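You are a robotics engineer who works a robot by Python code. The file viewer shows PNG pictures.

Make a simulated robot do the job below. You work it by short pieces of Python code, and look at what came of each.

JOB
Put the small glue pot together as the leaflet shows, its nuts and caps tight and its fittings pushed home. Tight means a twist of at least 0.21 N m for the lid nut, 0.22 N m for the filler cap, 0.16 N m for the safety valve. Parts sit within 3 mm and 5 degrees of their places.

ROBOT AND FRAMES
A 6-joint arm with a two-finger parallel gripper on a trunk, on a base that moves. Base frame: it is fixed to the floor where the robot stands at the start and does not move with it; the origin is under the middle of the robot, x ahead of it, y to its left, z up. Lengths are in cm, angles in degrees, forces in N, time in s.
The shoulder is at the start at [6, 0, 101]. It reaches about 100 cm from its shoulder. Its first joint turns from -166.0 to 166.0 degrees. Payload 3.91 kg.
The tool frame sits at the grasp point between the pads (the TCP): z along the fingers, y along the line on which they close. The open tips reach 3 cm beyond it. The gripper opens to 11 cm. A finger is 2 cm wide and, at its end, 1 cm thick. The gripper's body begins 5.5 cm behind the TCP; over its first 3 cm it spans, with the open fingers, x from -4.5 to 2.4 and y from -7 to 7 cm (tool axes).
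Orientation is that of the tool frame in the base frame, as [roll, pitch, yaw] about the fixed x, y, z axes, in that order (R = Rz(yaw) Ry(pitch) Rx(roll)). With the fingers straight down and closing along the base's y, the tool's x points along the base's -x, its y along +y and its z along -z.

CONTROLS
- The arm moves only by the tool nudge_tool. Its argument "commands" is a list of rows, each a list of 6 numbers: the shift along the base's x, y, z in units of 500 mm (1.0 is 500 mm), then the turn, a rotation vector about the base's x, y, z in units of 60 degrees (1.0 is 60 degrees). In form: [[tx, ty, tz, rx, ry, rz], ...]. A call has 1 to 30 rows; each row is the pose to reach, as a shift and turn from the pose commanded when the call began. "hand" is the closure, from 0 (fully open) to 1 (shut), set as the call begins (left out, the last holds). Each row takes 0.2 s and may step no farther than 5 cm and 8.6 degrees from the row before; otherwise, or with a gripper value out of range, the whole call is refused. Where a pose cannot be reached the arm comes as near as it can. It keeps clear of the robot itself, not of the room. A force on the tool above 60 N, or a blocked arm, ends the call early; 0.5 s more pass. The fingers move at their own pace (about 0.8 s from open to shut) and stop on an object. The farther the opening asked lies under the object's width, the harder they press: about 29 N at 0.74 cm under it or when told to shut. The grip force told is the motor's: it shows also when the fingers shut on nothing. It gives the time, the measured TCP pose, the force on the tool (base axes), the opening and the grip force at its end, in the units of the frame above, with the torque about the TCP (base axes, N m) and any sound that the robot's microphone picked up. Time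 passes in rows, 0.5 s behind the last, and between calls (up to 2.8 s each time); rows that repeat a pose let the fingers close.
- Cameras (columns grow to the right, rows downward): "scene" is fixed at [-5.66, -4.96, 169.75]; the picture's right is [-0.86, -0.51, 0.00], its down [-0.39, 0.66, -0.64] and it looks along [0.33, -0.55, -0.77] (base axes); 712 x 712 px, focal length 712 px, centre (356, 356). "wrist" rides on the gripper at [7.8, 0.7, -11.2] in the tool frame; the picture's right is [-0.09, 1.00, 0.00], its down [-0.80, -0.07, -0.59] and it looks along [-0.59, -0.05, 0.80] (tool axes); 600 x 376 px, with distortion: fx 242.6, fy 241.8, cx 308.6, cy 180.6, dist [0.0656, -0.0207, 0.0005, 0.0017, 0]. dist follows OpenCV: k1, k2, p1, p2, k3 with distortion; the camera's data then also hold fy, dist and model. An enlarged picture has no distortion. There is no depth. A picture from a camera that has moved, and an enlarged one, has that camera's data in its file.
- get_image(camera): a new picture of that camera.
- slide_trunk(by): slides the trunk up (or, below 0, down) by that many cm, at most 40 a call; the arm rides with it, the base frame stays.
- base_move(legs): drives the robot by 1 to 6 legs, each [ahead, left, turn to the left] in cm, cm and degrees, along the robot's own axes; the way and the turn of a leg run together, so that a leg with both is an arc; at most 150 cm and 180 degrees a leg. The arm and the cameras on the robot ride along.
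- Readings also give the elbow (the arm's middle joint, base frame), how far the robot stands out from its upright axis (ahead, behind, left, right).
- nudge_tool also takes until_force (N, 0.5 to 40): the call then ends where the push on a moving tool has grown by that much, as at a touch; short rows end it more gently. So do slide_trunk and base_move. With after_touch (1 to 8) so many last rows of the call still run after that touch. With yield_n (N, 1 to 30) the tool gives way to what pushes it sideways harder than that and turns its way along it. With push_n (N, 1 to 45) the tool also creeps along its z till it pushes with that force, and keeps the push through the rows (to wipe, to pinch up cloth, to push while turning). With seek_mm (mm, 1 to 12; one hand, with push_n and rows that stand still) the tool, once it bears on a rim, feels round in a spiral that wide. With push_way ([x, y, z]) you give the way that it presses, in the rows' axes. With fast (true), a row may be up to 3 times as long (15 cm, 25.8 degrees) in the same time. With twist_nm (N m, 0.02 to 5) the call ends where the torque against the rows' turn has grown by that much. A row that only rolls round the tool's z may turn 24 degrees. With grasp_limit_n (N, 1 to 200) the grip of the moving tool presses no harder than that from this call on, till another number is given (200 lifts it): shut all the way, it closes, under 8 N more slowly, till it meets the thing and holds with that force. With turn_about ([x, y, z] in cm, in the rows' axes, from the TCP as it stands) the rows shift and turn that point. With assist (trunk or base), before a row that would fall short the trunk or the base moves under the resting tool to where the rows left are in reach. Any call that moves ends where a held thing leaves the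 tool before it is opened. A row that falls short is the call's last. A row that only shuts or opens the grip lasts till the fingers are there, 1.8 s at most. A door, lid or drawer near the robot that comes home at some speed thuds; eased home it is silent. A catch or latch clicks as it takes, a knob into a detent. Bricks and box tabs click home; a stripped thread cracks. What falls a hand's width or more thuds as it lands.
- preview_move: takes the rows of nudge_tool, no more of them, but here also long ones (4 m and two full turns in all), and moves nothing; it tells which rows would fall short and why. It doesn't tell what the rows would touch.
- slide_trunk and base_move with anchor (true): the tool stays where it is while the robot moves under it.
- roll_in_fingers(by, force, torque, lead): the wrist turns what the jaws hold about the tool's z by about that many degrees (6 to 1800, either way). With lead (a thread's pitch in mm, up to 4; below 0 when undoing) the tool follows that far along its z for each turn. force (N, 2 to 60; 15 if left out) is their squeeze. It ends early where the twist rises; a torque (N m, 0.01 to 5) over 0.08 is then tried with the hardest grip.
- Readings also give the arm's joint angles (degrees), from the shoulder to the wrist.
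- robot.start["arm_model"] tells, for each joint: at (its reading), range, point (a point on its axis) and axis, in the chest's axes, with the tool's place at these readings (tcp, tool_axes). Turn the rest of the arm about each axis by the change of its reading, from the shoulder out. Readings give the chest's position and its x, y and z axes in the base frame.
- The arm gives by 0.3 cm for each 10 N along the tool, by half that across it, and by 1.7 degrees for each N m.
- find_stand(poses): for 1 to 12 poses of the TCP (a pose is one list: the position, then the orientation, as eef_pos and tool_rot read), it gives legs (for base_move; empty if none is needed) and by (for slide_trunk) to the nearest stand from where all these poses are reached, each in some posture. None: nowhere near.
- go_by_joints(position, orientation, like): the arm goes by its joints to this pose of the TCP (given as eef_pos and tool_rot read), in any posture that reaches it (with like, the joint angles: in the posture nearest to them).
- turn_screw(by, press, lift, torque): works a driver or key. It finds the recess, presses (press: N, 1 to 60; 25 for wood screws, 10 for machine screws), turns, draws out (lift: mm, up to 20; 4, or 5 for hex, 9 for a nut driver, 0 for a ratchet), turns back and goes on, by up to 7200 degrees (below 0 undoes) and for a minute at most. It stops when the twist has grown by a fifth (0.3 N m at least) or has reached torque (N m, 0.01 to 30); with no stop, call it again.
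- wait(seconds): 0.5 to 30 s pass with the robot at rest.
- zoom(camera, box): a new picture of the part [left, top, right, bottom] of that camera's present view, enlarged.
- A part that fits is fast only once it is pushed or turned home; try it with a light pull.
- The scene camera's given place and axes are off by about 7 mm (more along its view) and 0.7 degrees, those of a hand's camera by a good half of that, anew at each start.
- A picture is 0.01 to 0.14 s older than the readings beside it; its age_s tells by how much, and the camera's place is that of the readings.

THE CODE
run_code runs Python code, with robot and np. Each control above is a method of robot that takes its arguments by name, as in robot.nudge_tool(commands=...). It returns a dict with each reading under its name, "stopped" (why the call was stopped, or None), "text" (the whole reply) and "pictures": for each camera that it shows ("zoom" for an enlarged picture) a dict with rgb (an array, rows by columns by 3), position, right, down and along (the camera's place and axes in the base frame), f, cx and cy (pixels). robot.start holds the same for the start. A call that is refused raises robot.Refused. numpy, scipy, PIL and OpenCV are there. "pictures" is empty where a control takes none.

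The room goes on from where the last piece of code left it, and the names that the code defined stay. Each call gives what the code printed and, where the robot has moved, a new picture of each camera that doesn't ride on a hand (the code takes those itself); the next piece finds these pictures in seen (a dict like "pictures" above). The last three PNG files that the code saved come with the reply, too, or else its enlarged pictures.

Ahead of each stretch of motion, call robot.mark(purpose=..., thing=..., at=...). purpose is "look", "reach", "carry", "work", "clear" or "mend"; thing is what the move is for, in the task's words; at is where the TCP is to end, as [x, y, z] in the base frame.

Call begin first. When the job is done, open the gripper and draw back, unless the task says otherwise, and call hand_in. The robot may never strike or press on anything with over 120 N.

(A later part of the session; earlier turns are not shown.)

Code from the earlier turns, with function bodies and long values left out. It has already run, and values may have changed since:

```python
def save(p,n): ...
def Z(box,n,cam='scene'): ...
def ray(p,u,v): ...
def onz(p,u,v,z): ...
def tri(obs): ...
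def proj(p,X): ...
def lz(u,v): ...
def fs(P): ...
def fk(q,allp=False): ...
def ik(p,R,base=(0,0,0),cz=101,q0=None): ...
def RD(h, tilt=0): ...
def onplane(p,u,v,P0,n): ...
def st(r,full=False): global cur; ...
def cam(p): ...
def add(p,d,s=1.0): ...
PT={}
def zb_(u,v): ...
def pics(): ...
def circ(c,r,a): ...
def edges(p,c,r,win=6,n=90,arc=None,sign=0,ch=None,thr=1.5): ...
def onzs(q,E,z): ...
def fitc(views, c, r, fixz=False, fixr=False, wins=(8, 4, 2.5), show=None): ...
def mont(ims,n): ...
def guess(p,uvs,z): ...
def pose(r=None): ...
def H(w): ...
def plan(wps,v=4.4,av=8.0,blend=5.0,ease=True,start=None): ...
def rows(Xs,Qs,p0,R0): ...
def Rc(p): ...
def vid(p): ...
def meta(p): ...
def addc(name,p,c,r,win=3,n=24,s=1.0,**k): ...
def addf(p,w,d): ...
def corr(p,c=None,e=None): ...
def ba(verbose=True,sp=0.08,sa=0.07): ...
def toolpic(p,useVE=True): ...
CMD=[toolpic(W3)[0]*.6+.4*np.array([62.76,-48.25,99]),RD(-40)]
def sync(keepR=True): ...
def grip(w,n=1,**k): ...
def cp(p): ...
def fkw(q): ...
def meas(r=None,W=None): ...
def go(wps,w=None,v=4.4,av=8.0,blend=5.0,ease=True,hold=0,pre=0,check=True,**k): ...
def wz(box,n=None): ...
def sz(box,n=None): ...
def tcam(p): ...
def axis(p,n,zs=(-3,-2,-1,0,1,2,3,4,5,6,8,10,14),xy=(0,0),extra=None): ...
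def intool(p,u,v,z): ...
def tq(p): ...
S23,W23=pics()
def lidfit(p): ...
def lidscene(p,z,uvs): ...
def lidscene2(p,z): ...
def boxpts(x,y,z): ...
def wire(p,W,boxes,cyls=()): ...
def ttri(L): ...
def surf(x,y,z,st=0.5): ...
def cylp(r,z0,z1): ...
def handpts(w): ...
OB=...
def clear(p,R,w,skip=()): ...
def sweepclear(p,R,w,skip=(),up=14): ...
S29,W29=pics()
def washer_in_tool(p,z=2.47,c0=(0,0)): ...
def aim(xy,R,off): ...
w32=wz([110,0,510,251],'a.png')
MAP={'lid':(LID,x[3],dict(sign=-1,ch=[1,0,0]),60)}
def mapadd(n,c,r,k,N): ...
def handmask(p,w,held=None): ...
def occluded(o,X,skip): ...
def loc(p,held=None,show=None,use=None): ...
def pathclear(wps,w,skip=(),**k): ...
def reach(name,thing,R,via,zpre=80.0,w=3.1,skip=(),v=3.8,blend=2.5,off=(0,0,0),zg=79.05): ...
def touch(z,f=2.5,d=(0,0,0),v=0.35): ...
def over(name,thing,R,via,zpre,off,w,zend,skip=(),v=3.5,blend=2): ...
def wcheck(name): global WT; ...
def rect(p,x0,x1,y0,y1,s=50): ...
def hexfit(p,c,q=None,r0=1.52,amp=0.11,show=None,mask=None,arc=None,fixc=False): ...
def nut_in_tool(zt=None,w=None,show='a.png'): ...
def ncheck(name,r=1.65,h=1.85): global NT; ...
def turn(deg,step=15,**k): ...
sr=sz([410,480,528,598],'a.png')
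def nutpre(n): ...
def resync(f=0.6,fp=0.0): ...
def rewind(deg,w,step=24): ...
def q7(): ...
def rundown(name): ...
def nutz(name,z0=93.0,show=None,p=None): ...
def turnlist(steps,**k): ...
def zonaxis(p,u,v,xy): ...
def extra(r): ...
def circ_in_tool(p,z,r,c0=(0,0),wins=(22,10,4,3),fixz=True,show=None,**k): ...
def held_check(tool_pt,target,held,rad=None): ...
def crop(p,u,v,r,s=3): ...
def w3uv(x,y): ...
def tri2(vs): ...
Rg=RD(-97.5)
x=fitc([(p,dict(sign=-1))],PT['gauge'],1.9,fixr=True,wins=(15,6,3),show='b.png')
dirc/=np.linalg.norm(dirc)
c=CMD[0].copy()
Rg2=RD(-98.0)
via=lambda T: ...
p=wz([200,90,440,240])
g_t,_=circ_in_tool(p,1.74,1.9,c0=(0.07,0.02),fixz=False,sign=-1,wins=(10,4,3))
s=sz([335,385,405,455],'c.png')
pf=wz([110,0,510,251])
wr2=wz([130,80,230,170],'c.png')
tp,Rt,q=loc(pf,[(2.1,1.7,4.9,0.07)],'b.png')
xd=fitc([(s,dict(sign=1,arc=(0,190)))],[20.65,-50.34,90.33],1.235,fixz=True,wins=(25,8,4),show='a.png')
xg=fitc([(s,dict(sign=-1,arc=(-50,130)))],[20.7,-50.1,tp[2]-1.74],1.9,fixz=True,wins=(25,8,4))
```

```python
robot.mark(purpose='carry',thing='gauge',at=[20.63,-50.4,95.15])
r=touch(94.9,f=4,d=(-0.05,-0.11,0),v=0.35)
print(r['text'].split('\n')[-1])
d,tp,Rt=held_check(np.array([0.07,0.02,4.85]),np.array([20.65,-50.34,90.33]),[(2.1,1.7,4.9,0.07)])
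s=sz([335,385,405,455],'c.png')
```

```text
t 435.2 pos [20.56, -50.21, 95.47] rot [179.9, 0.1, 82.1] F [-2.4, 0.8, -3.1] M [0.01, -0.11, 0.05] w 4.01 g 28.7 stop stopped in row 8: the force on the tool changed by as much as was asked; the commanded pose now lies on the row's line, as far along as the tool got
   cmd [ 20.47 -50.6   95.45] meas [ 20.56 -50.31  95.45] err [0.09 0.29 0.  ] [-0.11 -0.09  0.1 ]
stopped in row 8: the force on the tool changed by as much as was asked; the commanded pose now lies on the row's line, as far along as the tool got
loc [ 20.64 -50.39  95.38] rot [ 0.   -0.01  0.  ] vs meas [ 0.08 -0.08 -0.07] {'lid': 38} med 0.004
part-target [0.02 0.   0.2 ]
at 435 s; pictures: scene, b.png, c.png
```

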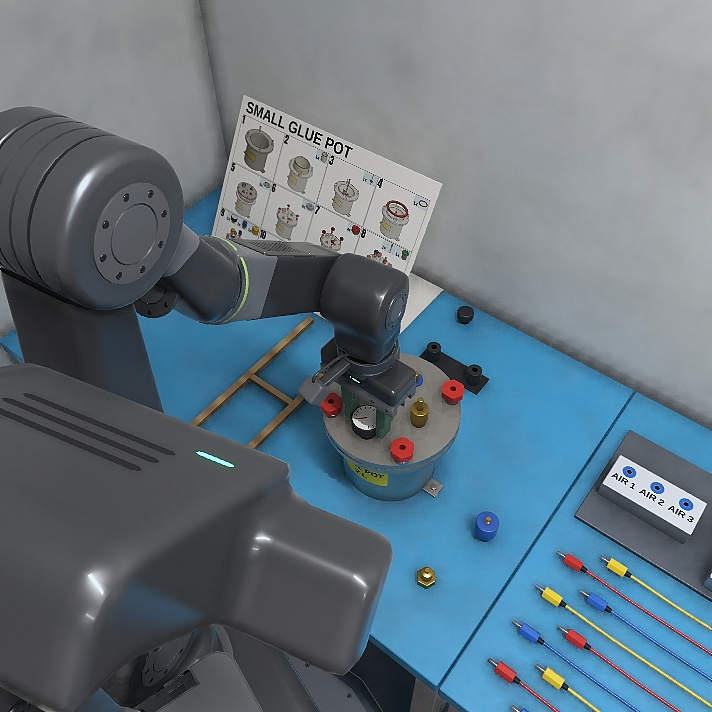

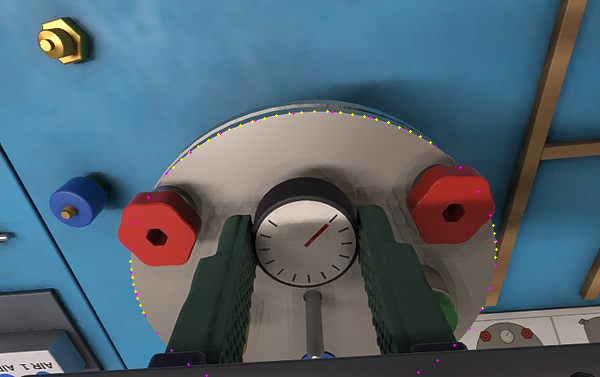

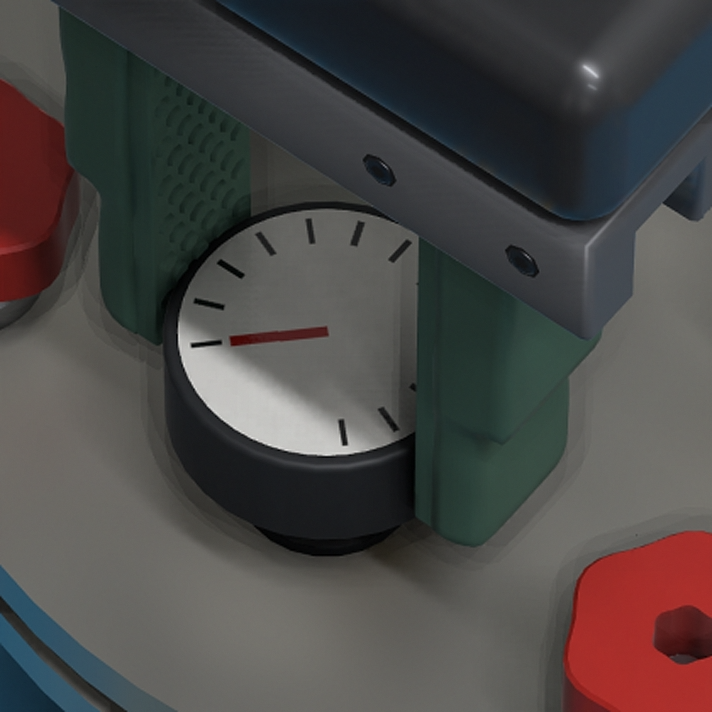

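```python
robot.mark(purpose='work',thing='gauge',at=[20.6,-50.35,95.15])
def press(n=20,rows_=6):
    r=robot.nudge_tool(commands=[[0]*6]*rows_,push_n=n);st(r);extra(r);m=meas();print('   meas',m);return r,m
r,m=press(20,6)
d,tp,Rt=held_check(np.array([0.07,0.02,4.85]),np.array([20.65,-50.34,90.33]),[(2.1,1.7,4.9,0.07)])
p=wz([200,90,440,240]);g_t,_=circ_in_tool(p,1.74,1.9,c0=(0.07,0.02),fixz=False,sign=-1,wins=(10,4,3));print(g_t,'top z',tp[2]-g_t[2])
s=sz([335,385,405,455],'c.png')
```

```text
t 436.6 pos [20.57, -50.2, 95.47] rot [180.0, 0.3, 82.2] F [-3.1, 1.4, 17.7] M [0.1, 0.03, -0.03] w 4.01 g 29.3 stop None
    ['mean force: [-3.48, 1.53, 17.27]']
   meas [ 20.57 -50.29  95.36]
loc [ 20.63 -50.38  95.39] rot [-0. -0.  0.] vs meas [ 0.05 -0.09  0.03] {'lid': 38} med 0.001
part-target [ 0.   -0.    0.21]
circle [20.49, -50.554, 93.695, 1.9] n [90] med 0.01
[0.05 0.01 1.75] top z 93.63518928808517
at 437 s; pictures: scene, b.png, c.png
```

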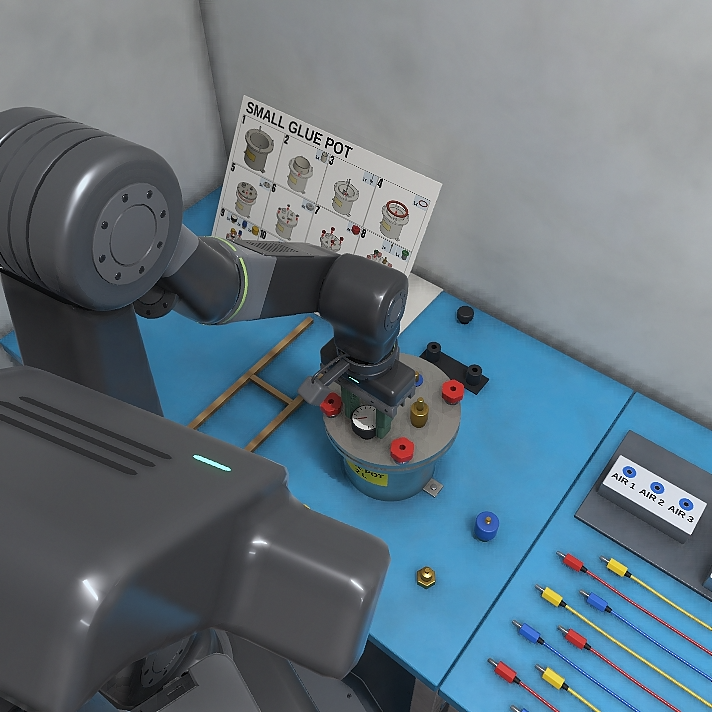

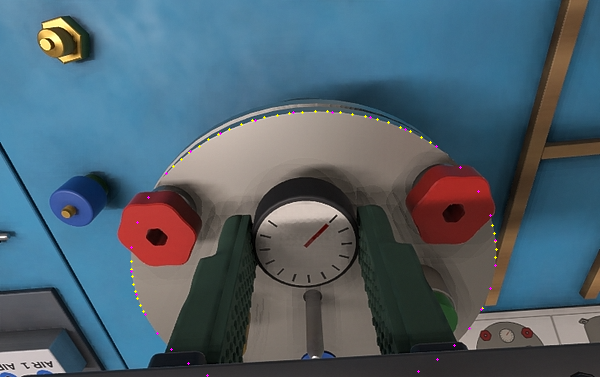

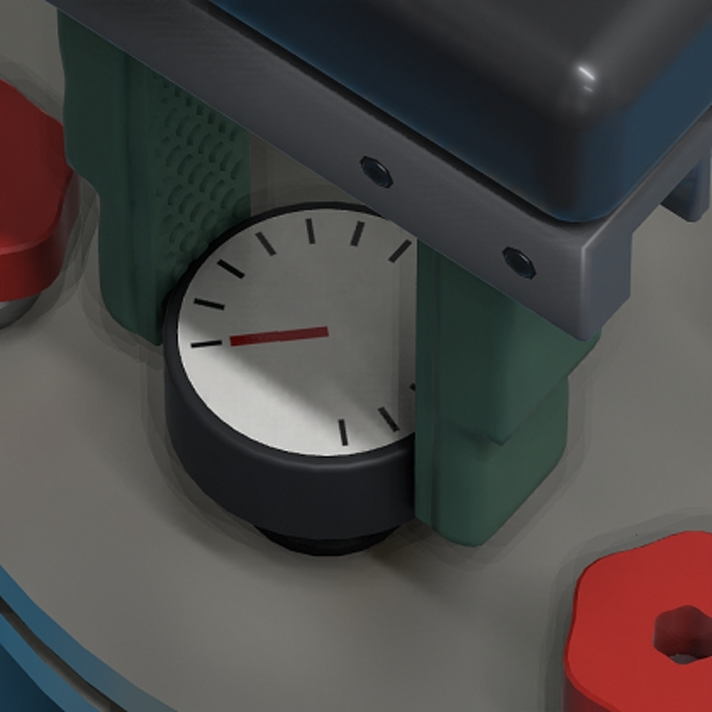

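```python
def nud(dz,n=3,hold=2,**k):
    rw=[[0,0,dz*(i+1)/n/50,0,0,0] for i in range(n)];rw+=[rw[-1]]*hold
    r=robot.nudge_tool(commands=rw,**k);st(r);extra(r);m=meas();print('   meas',m);return r,m
r,m=nud(0.66)
d,tp,Rt=held_check(np.array([0.05,0.02,4.92]),np.array([20.65,-50.34,90.43]),[(2.1,1.7,4.9,0.07)])
p=wz([200,90,440,240]);g_t,_=circ_in_tool(p,1.74,1.9,c0=(0.07,0.02),fixz=False,sign=-1,wins=(10,4,3));print(g_t,'top z',tp[2]-g_t[2])
```

```text
t 437.7 pos [20.56, -50.2, 95.47] rot [180.0, 0.3, 82.2] F [-1.4, 3.5, 6.0] M [-0.01, 0.02, -0.01] w 4.01 g 28.6 stop None
    ['mean force: [-0.71, 2.24, 6.4]']
   meas [ 20.56 -50.29  95.36]
loc [ 20.63 -50.39  95.39] rot [-0. -0.  0.] vs meas [ 0.06 -0.1   0.03] {'lid': 38} med 0.003
part-target [ 0.   -0.02  0.04]
circle [20.491, -50.552, 93.697, 1.9] n [90] med 0.01
[0.05 0.01 1.75] top z 93.63615544860559
at 438 s; pictures: scene, b.png
```

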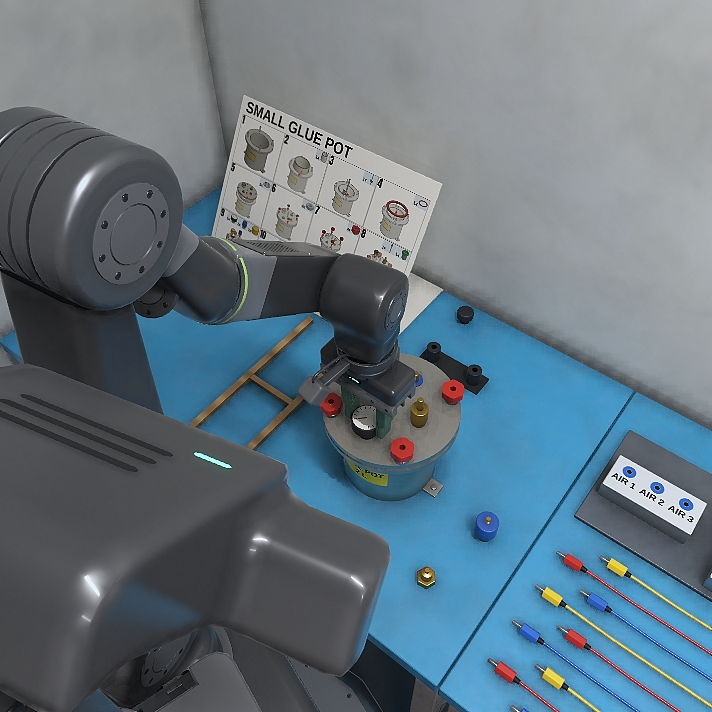

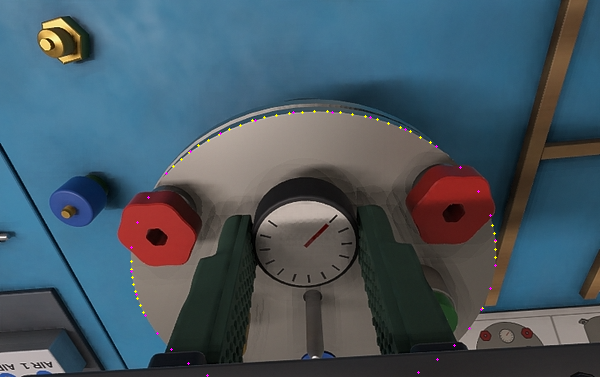

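```python
r,m=nud(0.33,n=2)
d,tp,Rt=held_check(np.array([0.05,0.02,4.92]),np.array([20.65,-50.34,90.43]),[(2.1,1.7,4.9,0.07)])
p=wz([200,90,440,240]);g_t,_=circ_in_tool(p,1.74,1.9,c0=(0.07,0.02),fixz=False,sign=-1,wins=(10,4,3));print(g_t,'top z',tp[2]-g_t[2])
# regulator
q=corr(wr2);c,r_=guess(wr2,[(183,210),(210,181),(270,200),(295,245),(262,275),(205,255)],79.9);print(c,r_)
xr=fitc([(wr2,dict(sign=0,arc=(150,290)))],c,r_,fixz=True,wins=(8,4,3),show='a.png')
print(tri2([(wr2,224,241)]+[(sr,*proj(corr(sr),PT['regtop'])[0])]))
save(sr,'c.png')
```

```text
t 438.6 pos [20.56, -50.21, 95.47] rot [180.0, 0.2, 82.2] F [-1.8, 0.8, -8.8] M [-0.03, 0.05, 0.01] w 4.01 g 28.8 stop None
    ['mean force: [-1.29, 1.49, -8.54]']
   meas [ 20.51 -50.29  95.39]
loc [ 20.63 -50.39  95.39] rot [-0. -0.  0.] vs meas [ 0.12 -0.1  -0.  ] {'lid': 38} med 0.001
part-target [ 0.01 -0.02  0.04]
circle [20.491, -50.547, 93.701, 1.9] n [90] med 0.04
[0.05 0.01 1.75] top z 93.64098500061091
[  2.17 -51.81  79.9 ] 1.5434157811842137
circle [2.198, -51.778, 79.9, 1.579] n [90] med 0.0
(array([  2.42, -51.63,  81.1 ]), [array([-0. , -0.2]), array([ 0.2, -0.2])])
at 439 s; pictures: scene, b.png, a.png, c.png
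```

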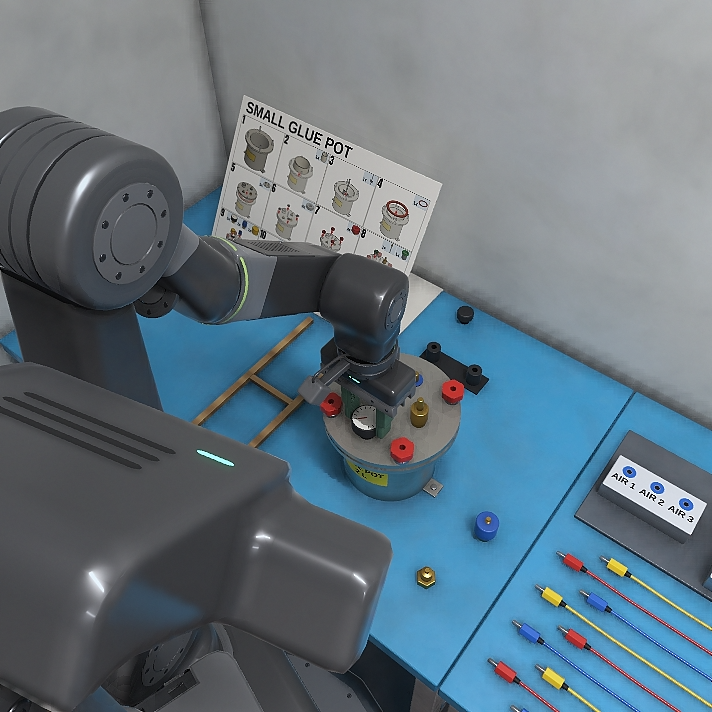

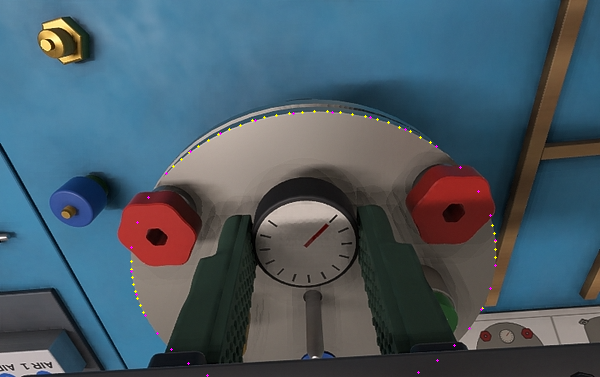

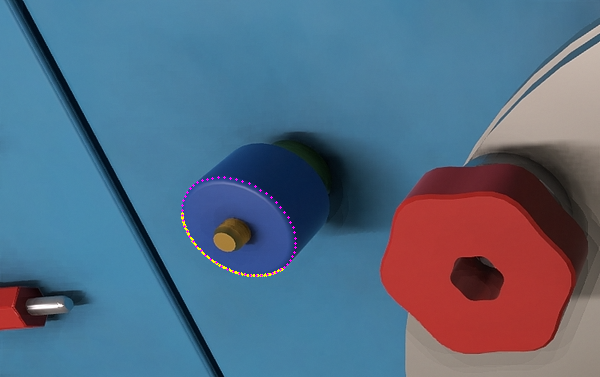

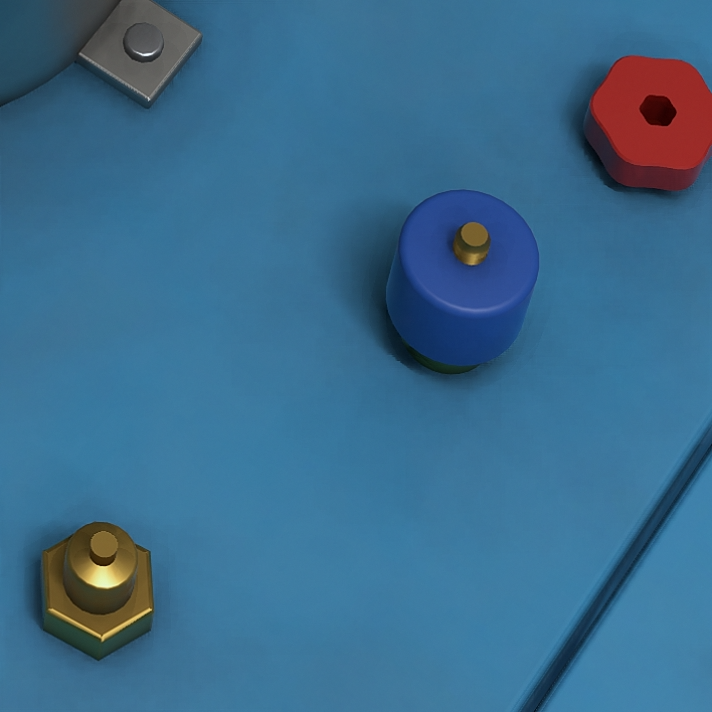

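```python
CMD[0][2]=95.65
OB['gaugeon']=(PT['black'][:2].copy(),2.05,90,93.65);OB.pop('black',None);MAP.pop('black',None)
PT['regtop']=np.array([2.43,-51.67,81.0])
for h in(-110,-98,-85,-70,-55,-40,-10):
    print(h,clear(np.r_[PT['regtop'][:2],81.3],RD(h),4.2,('reg',))[:2],clear(np.array([19.22,-61.23,95.65]),RD(h),4.2,('blue',))[:2])
print(zonaxis(sr,470,312,PT['regtop'][:2]+1.55*np.array([-.17,.985])),zonaxis(sr,455,366,PT['regtop'][:2]+1.55*np.array([-.17,.985])))
```

```text
-110 [(2.55, 'lid'), (4.99, 'studmp')] [(0.99, 'studpm'), (1.04, 'studmm')]
-98 [(2.61, 'lid'), (4.87, 'studmp')] [(1.05, 'studpm'), (1.18, 'studmm')]
-85 [(2.22, 'lid'), (4.92, 'potbody')] [(0.9, 'studpm'), (1.11, 'studmm')]
-70 [(2.34, 'lid'), (5.04, 'potbody')] [(1.08, 'studmm'), (1.1, 'studpm')]
-55 [(3.07, 'lid'), (4.85, 'studmp')] [(1.52, 'studmm'), (1.7, 'studpm')]
-40 [(3.65, 'lid'), (5.29, 'studmp')] [(1.71, 'shaft'), (2.24, 'studmm')]
-10 [(3.85, 'lid'), (5.37, 'valve')] [(1.35, 'shaft'), (2.4, 'lid')]
(np.float64(80.512), array([-0.41, -0.07])) (np.float64(77.752), array([-0.43, -0.07]))
at 439 s; pictures: none, as the robot has not moved
```

```python
robot.mark(purpose='clear',thing='gauge',at=[20.5,-50.4,99.3])
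grip(4.9)
c=CMD[0].copy();Rr=RD(-60)
via=lambda T:[([c[0],c[1],99.3],Rg2),([T[0]+4,T[1]+0.5,99.0],RD(-70)),([T[0],T[1],93],Rr)]
T=aim(PT['regtop'],Rr,np.zeros(3));print(pathclear(via(T)+[([T[0],T[1],84.3],Rr)],4.9,('gaugeon',),v=3.2,blend=2.5))
Xs,Qs,_,_=plan(via(T)+[([T[0],T[1],84.3],Rr)],start=CMD,v=3.2,blend=2.5);print([clear(x,q.as_matrix(),4.9,())[0] for x,q in zip(Xs,Qs)])
pg=wz([200,90,440,240],'a.png');print(fitc([(pg,dict(sign=-1))],[20.65,-50.34,93.64],1.9,fixr=True,wins=(15,6,3)))
```

```text
t 440.4 pos [20.59, -50.25, 95.49] rot [179.8, 0.1, 82.1] F [0.3, -0.1, -0.1] M [0.02, 0.02, 0.02] w 4.94 g 0.0 stop None
((0.76, 'reg'), 12)
[(0.31, 'gaugeon'), (2.24, 'gaugeon'), (2.58, 'gaugeon'), (2.73, 'gaugeon'), (3.35, 'studmp'), (3.73, 'studmp'), (4.71, 'studmp'), (4.31, 'lid'), (4.9, 'lid'), (4.7, 'lid'), (3.22, 'reg'), (1.46, 'reg'), (0.76, 'reg')]
circle [20.479, -50.299, 93.611, 1.9] n [90] med 0.02
[ 20.48 -50.3   93.61   1.9 ]
at 440 s; pictures: scene, a.png
```

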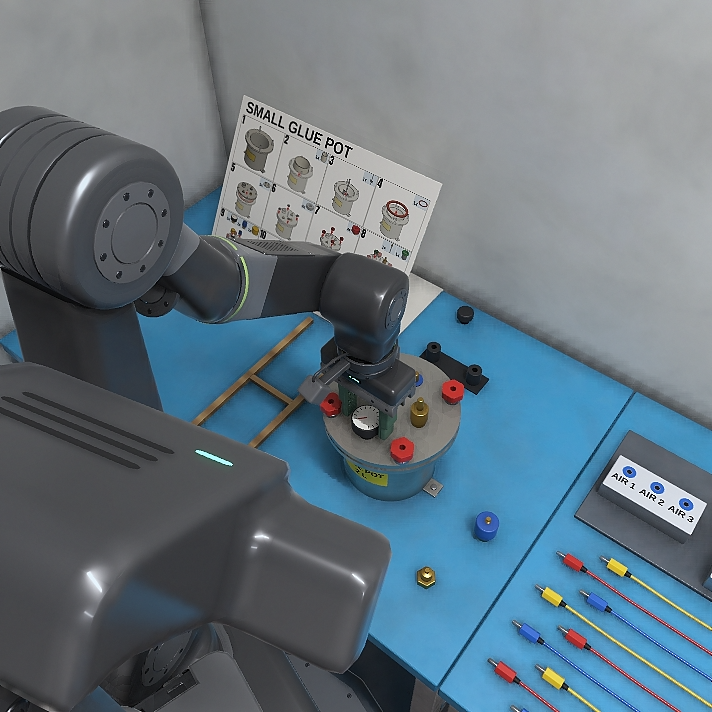

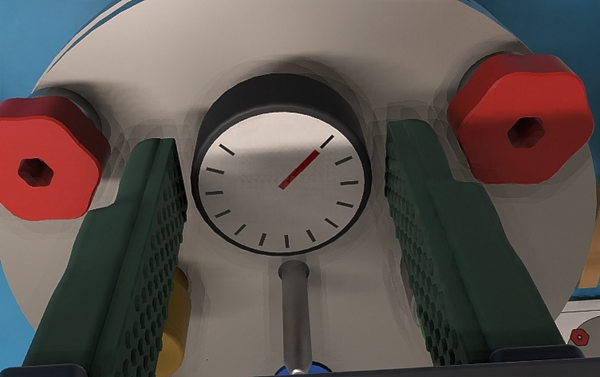

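```python
CMD[0][2]=95.5
reach('regtop','regulator',Rr,via,zpre=84.3,w=4.9,skip=('gaugeon',),v=3.2,zg=81.3)
p=wz([200,90,440,240]);axis(p,'a.png');wr3=p
s=sz([450,490,520,560],'b.png')
```

```text
clearance ((0.76, 'reg'), 12)
t 443.4 pos [2.79, -51.49, 84.57] rot [179.9, 0.3, 119.9] F [-0.3, 0.4, 0.2] M [0.01, 0.04, -0.01] w 4.94 g 0.0 stop None
   cmd [  2.33 -51.75  84.3 ] meas [  2.74 -51.55  84.52] err [0.41 0.2  0.22] [-0.21 -0.24 -0.1 ]
at 443 s; pictures: scene, a.png, b.png
```

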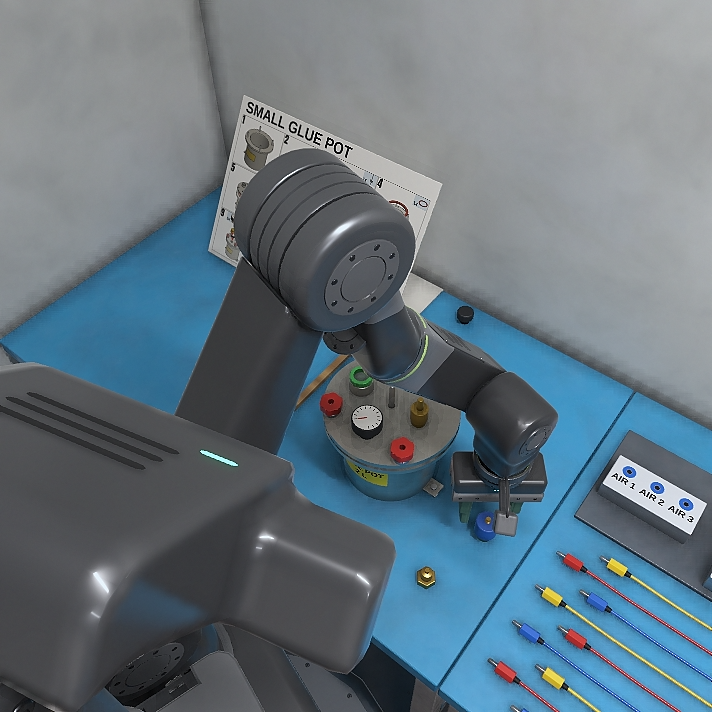

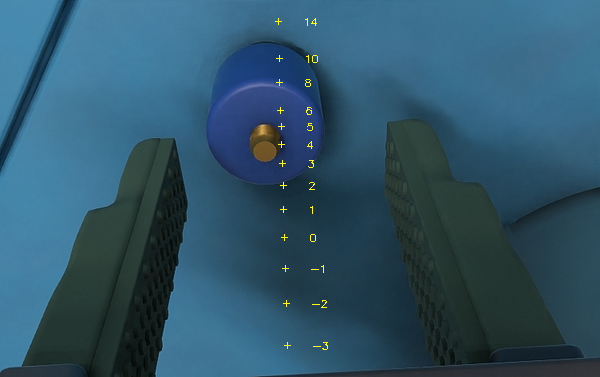

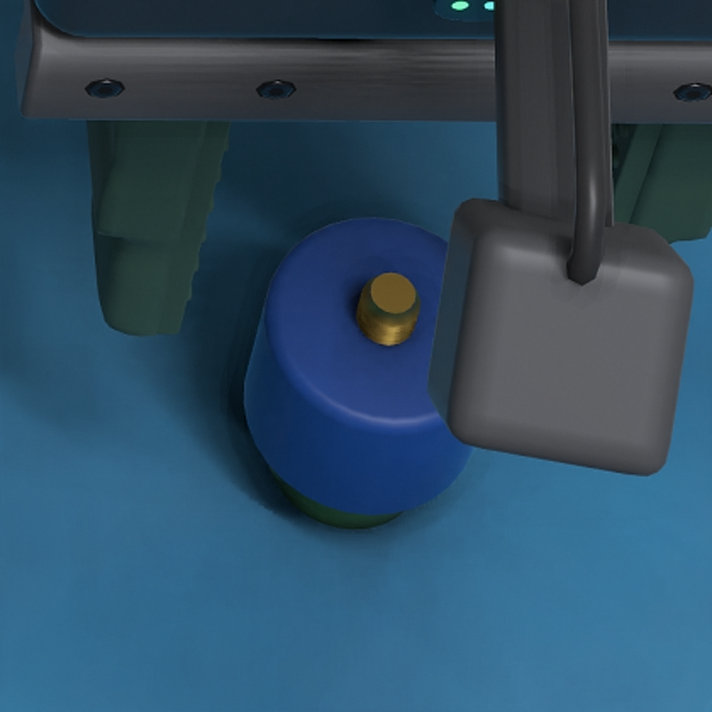

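```python
X,e=tri2([(wr3,264.5,151.5),(wr2,224,241),(s,393,293)]);print(X,e)
xt=fitc([(wr3,dict(sign=0))],X,0.3,fixz=True,wins=(4,3));m=meas();print(xt[:3]-m)
xb=fitc([(wr3,dict(sign=0,arc=(-150,30)))],[xt[0],xt[1],80.1],1.55,fixz=False,fixr=False,wins=(8,4,3),show='a.png')
print(zonaxis(wr3,264,43,xt[:2]+1.57*np.array([-.5,.866])),zonaxis(wr3,264,82,xt[:2]+1.57*np.array([-.5,.866])))
```

```text
[  2.33 -51.72  81.  ] [array([2.7, 0.1]), array([0.7, 1.7]), array([3.6, 3.8])]
circle [2.285, -51.748, 81.005, 0.294] n [90] med 0.03
[-0.46 -0.2  -3.52]
circle [2.289, -51.77, 80.176, 1.503] n [90] med 0.52
(np.float64(77.58), array([0.08, 0.04])) (np.float64(80.291), array([0.11, 0.05]))
at 443 s; pictures: a.png
```

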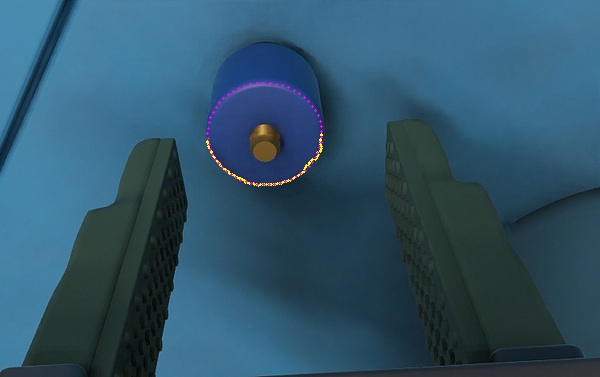

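```python
c=CMD[0]+[-0.25,-0.13,0]
go([np.r_[c[:2],83.2],np.r_[c[:2],81.3]],v=0.9,blend=.3)
p=wz([200,90,440,240]);axis(p,'a.png');xt,_=circ_in_tool(p,0.35,0.294,wins=(12,4,3),fixz=True,sign=0,show='b.png');print(xt)
```

```text
t 444.9 pos [2.38, -51.61, 81.41] rot [179.9, 0.3, 119.9] F [0.3, -0.3, 0.0] M [0.03, 0.0, 0.03] w 4.94 g 0.2 stop None
   cmd [  2.08 -51.88  81.3 ] meas [  2.33 -51.62  81.41] err [0.25 0.26 0.11] [-0.21 -0.24 -0.1 ]
circle [1.995, -51.953, 80.95, 0.293] n [90] med 0.02
[-0.02 -0.11  0.35]
at 445 s; pictures: scene, a.png, b.png
```

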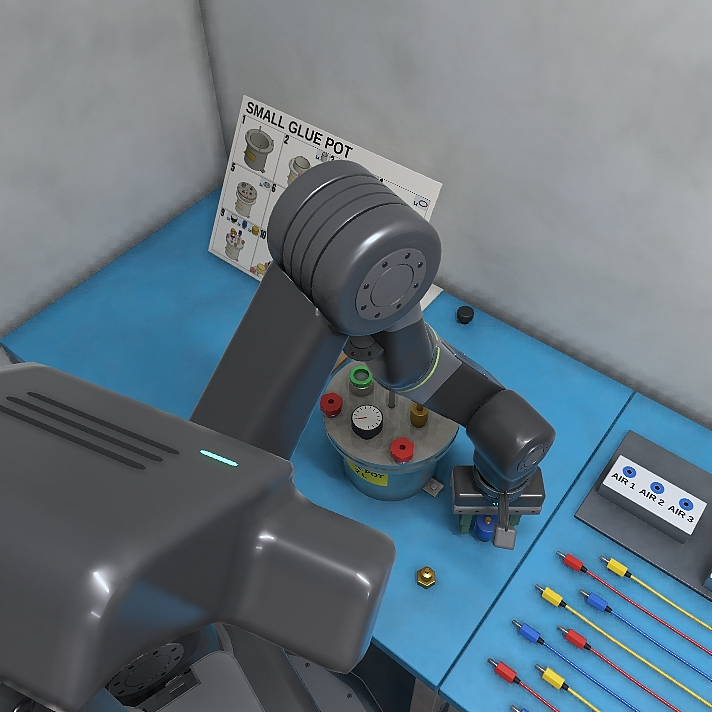

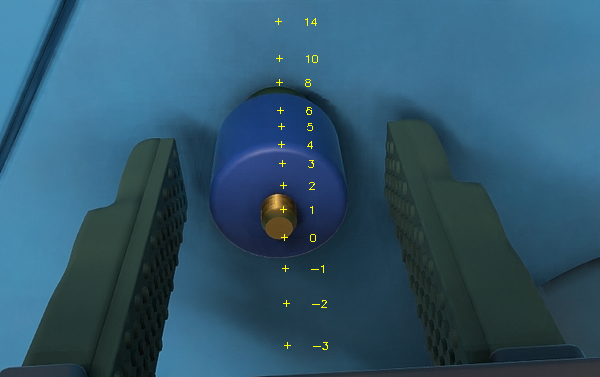

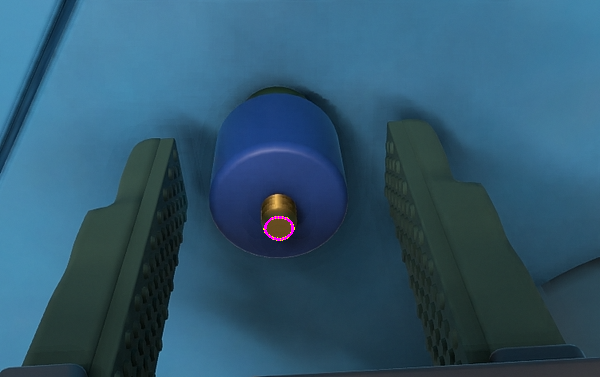

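```python
grip(0)
p=wz([200,90,440,240]);xt,_=circ_in_tool(p,0.4,0.294,wins=(12,4,3),fixz=True,sign=0);print(xt)
del OB['reg'];PT['blue']=np.array([19.22,-61.23,91.83])
c=CMD[0].copy();Rr2=RD(-45)
via=lambda T:[([c[0],c[1],97.0],Rr),([c[0]+5,c[1]-3.5,100.3],RD(-55)),([T[0],T[1],100.3],Rr2)]
assert abs(xt[0])<0.3 and abs(xt[1])<0.1 and 2.8<cur['gripper_width']<3.3
ERR=np.array([0.14,0.2,0])
over('blue','regulator',Rr2,via,98.0,np.r_[xt[:2],0],3.1,95.75,v=3.2)
p=wz([200,90,440,240]);axis(p,'a.png');xt,_=circ_in_tool(p,0.4,0.294,c0=xt[:2],wins=(12,4,3),fixz=True,sign=0);print(xt)
s=sz([380,335,450,405],'c.png')
d,tp,Rt=held_check(np.r_[xt[:2],5.33],PT['blue'],[(1.6,0.4,5.33,0.0)])
```

```text
t 445.9 pos [2.33, -51.59, 81.52] rot [179.8, 0.3, 119.9] F [0.3, -0.6, 2.7] M [0.02, -0.01, -0.01] w 3.05 g 29.8 stop None
circle [2.138, -51.904, 80.9, 0.293] n [90] med 0.13
[-0.05  0.04  0.4 ]
clearance ((2.13, 'dipstub'), 9)
t 449.2 pos [19.22, -61.42, 97.97] rot [179.8, 0.2, 135.1] F [-0.4, -0.6, -1.1] M [-0.03, 0.01, -0.03] w 3.05 g 29.2 stop None
   cmd [ 19.02 -61.42  98.  ] meas [ 19.19 -61.42  97.94] err [ 0.17  0.   -0.06] [ 0.   -0.28  0.1 ]
circle [19.081, -61.431, 97.6, 0.292] n [90] med 0.05
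[-0.05  0.04  0.4 ]
loc [ 19.24 -61.46  97.92] rot [-0.01  0.    0.  ] vs meas [ 0.05 -0.04 -0.02] {'lid': 28, 'blue': 16} med 0.01
part-target [ 0.11 -0.24  0.76]
at 449 s; pictures: scene, a.png, c.png, b.png
```

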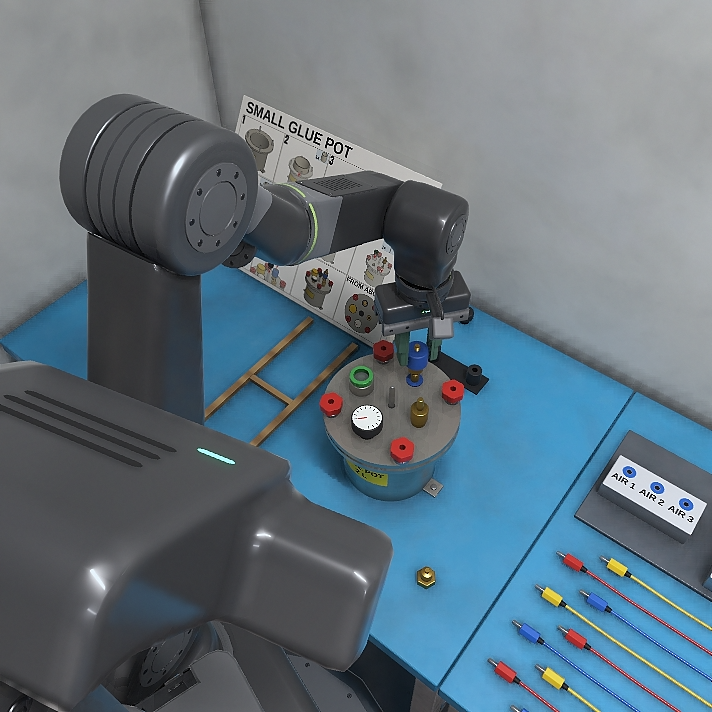

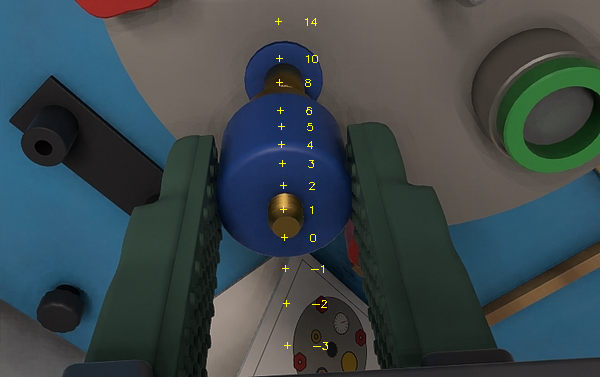

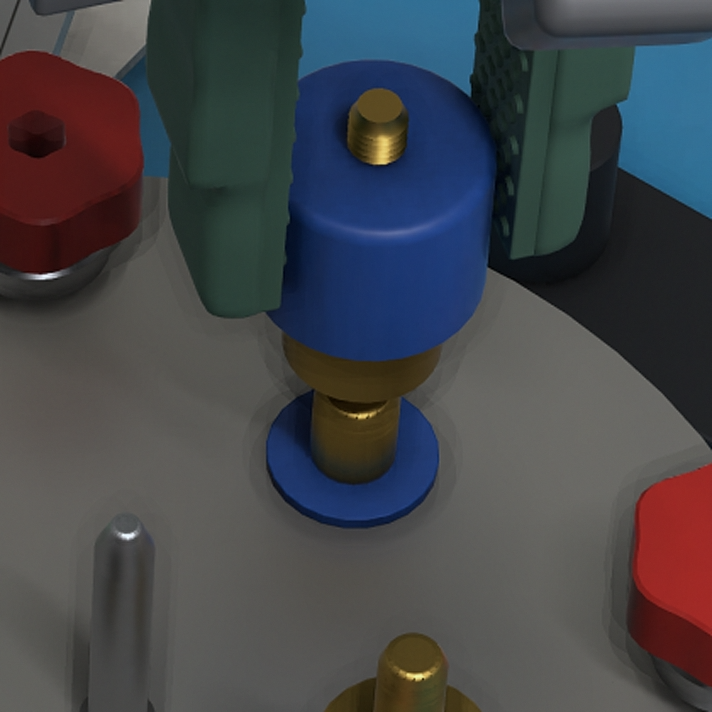

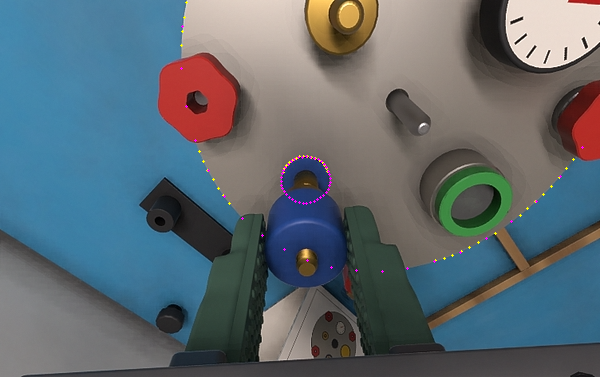

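```python
xd=fitc([(s,dict(sign=0,arc=(20,210)))],[19.22,-61.23,90.23],1.2,fixz=True,wins=(14,6,3))
xs=fitc([(s,dict(sign=0,arc=(50,180)))],[19.3,-61.45,tp[2]-5.33],1.1,fixz=True,wins=(14,6,3),show='a.png')
xq=fitc([(s,dict(sign=0))],[19.3,-61.45,tp[2]-0.4],0.3,fixz=True,wins=(14,6,3))
print(xs-xd,xq-xd)
wk=wz([160,270,260,333],'b.png')
```

```text
circle [19.222, -61.229, 90.23, 1.192] n [90] med 0.24
circle [19.329, -61.457, 92.589, 1.091] n [88] med 0.07
circle [19.35, -61.446, 97.519, 0.295] n [90] med 0.22
[ 0.11 -0.23  2.36 -0.1 ] [ 0.13 -0.22  7.29 -0.9 ]
at 449 s; pictures: a.png, b.png
```

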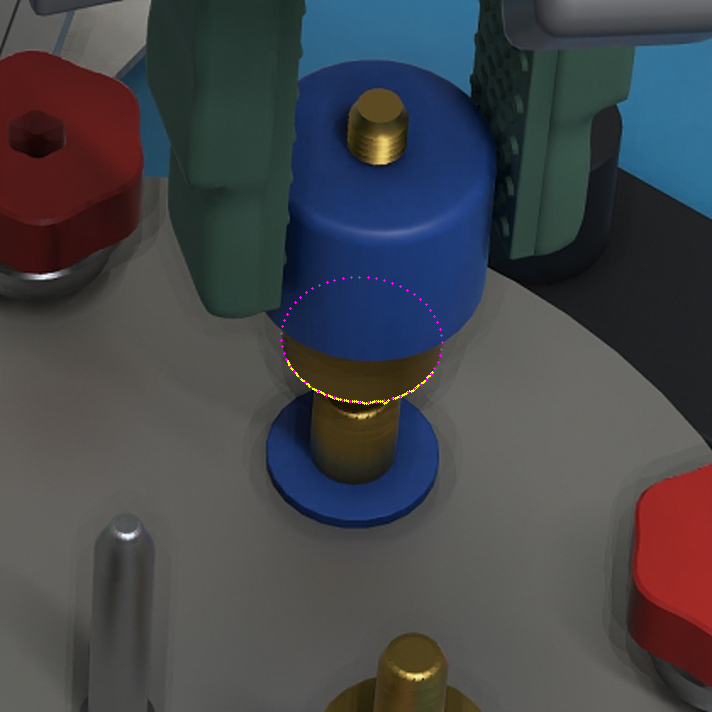

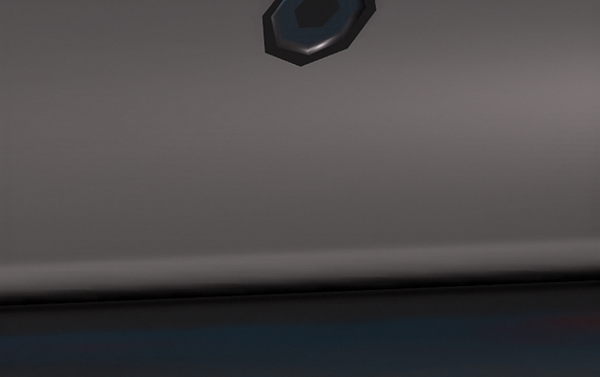

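```python
wk=wz([190,185,260,229],'a.png')
robot.mark(purpose='carry',thing='regulator',at=[19.2,-61.25,95.75])
r=touch(95.5,f=4,d=(-0.07,0.13,0),v=0.35)
d,tp,Rt=held_check(np.r_[xt[:2],5.33],np.array([19.22,-61.23,90.43]),[(1.6,0.4,5.33,0.0)])
s=sz([380,335,450,405],'c.png')
```

```text
t 451.4 pos [19.12, -61.01, 96.06] rot [179.9, 0.2, 135.2] F [-1.8, -1.6, -3.8] M [-0.01, -0.06, 0.03] w 3.05 g 29.1 stop stopped in row 8: the force on the tool changed by as much as was asked; the commanded pose now lies on the row's line, as far along as the tool got
   cmd [ 18.95 -61.29  96.06] meas [ 19.04 -61.07  96.06] err [0.09 0.22 0.  ] [-0.07 -0.21  0.2 ]
loc [ 19.07 -61.09  96.  ] rot [-0.  0. -0.] vs meas [ 0.03 -0.02 -0.06] {'lid': 20} med 0.002
part-target [-0.06  0.13  0.24]
at 451 s; pictures: scene, a.png, b.png, c.png
```

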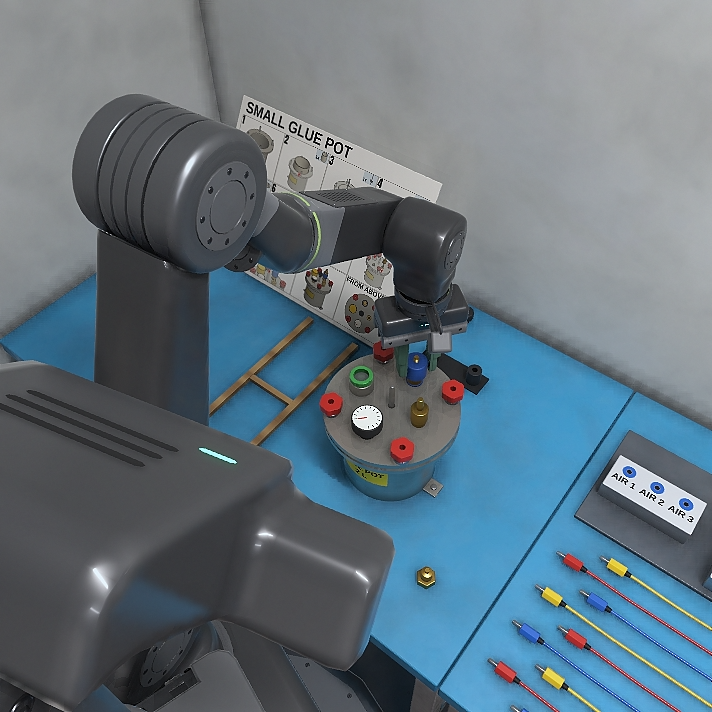

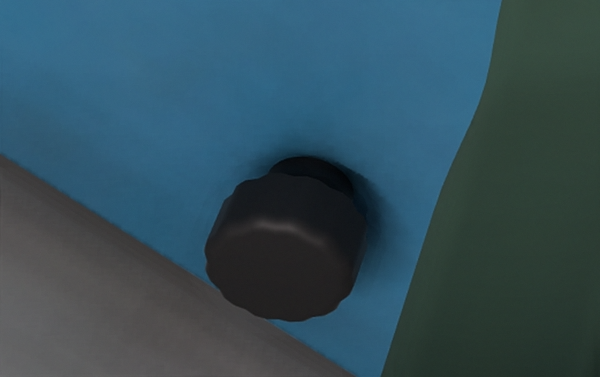

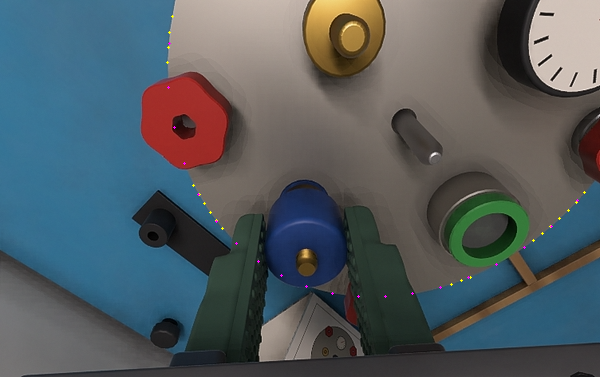

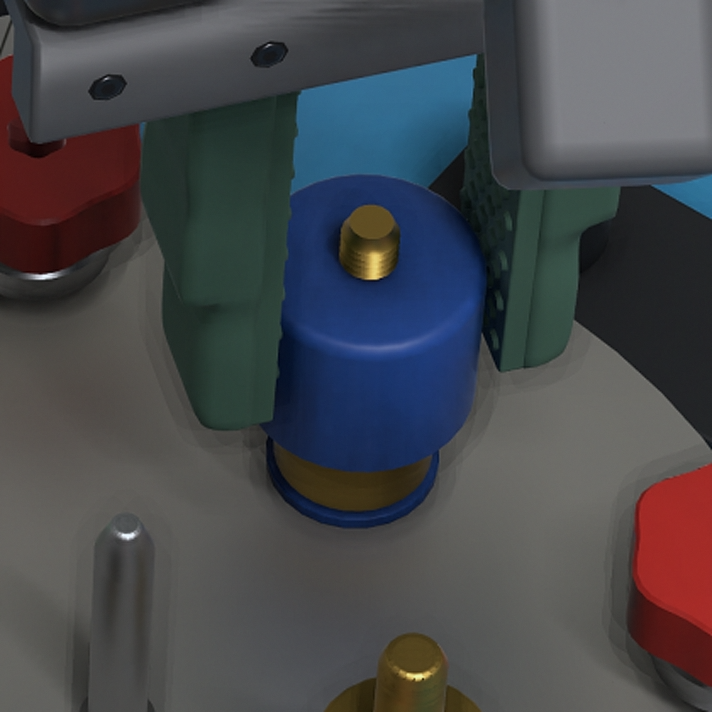

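```python
def regz(s):
    xq=fitc([(s,dict(sign=0))],[19.22,-61.23,95.4],0.295,fixz=True,wins=(16,6,3));u,v=proj(corr(s),xq[:3])[0]
    xs=fitc([(s,dict(sign=-1,ch=[1,0,-1],arc=(50,180)))],[19.22,-61.23,90.43],1.091,fixz=True,fixr=True,wins=(14,6,3));u2,v2=proj(corr(s),xs[:3])[0]
    print('top',zonaxis(s,u,v,[19.22,-61.23]),'socket',zonaxis(s,u2,v2,[19.22,-61.23]))
regz(s)
robot.mark(purpose='work',thing='regulator',at=[19.1,-61.1,95.9])
r,m=press(20,6)
s=sz([380,335,450,405],'c.png');regz(s)
```

```text
circle [19.234, -61.243, 95.4, 0.297] n [90] med 0.25
circle [19.241, -61.268, 90.43, 1.091] n [90] med 0.01
top (np.float64(95.421), array([0.01, 0.  ])) socket (np.float64(90.485), array([0., 0.]))
t 452.8 pos [19.12, -61.02, 96.05] rot [179.9, 0.2, 135.2] F [-0.4, 1.8, 18.4] M [0.13, -0.06, -0.01] w 3.05 g 29.4 stop None
    ['mean force: [-1.11, 1.71, 16.87]']
   meas [ 19.04 -61.08  96.05]
circle [19.234, -61.243, 95.4, 0.296] n [90] med 0.24
circle [19.24, -61.268, 90.43, 1.091] n [90] med 0.01
top (np.float64(95.421), array([0.01, 0.  ])) socket (np.float64(90.485), array([0., 0.]))
at 453 s; pictures: scene, c.png
```

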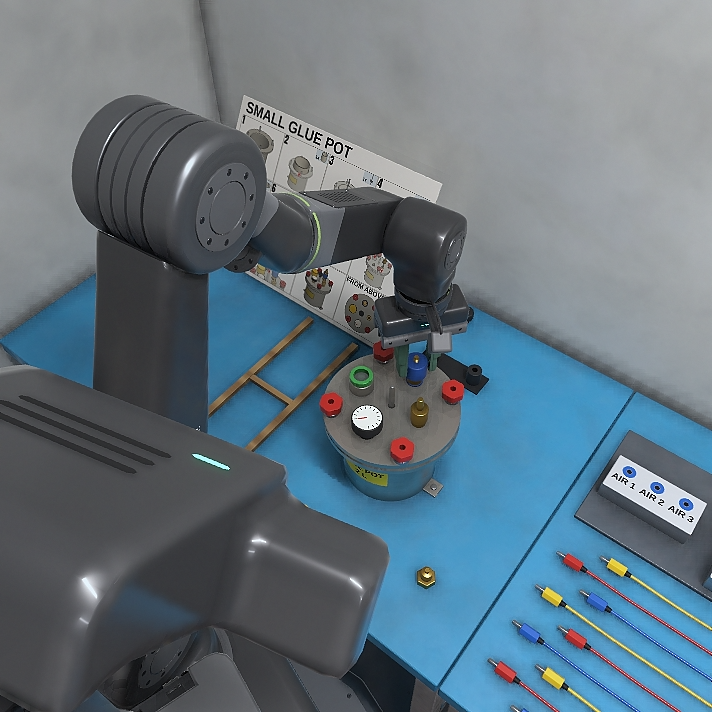

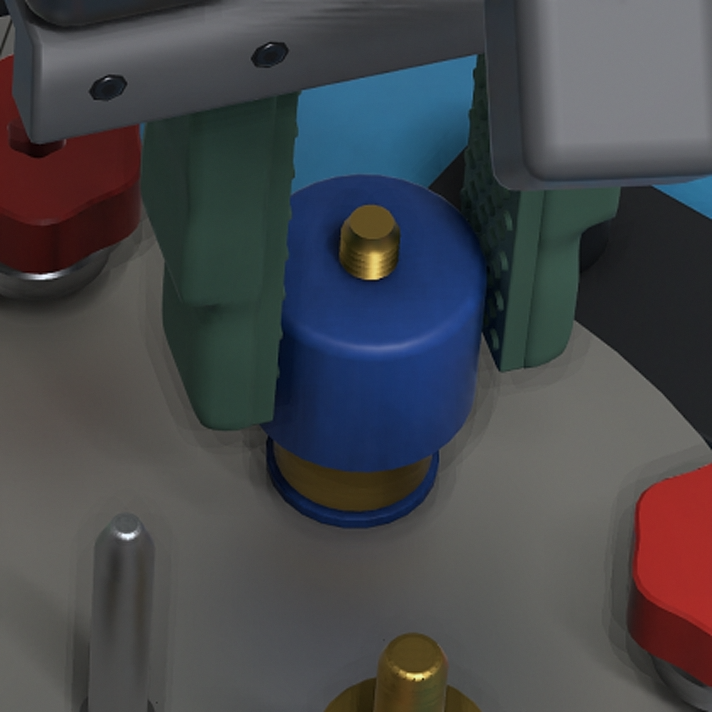

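```python
r,m=nud(0.88,n=4)
s=sz([380,335,450,405],'c.png');regz(s)
# cap from stored pictures
for nm in('W23','W29','w32','q'):
    pp=globals()[nm]
    if isinstance(pp,dict) and 'rgb' in pp: print(nm,proj(corr(pp),[26.2,-40.3,78.8]))
mont([W23,W29,w32],'a.png')
```

```text
t 454.1 pos [19.12, -61.02, 96.06] rot [179.9, 0.2, 135.2] F [-2.5, 0.9, -5.1] M [-0.04, -0.03, 0.0] w 3.05 g 29.4 stop None
    ['mean force: [-2.54, 0.53, -4.45]']
   meas [ 19.04 -61.08  96.06]
circle [19.234, -61.246, 95.4, 0.296] n [90] med 0.03
circle [19.241, -61.268, 90.43, 1.091] n [90] med 0.01
top (np.float64(95.425), array([0.01, 0.  ])) socket (np.float64(90.486), array([0., 0.]))
W23 [[23.12 69.5 ]]
W29 [[250.22 310.06]]
w32 [[216.94 338.92]]
q [[ 998.67 -523.21]]
at 454 s; pictures: scene, c.png, a.png
```

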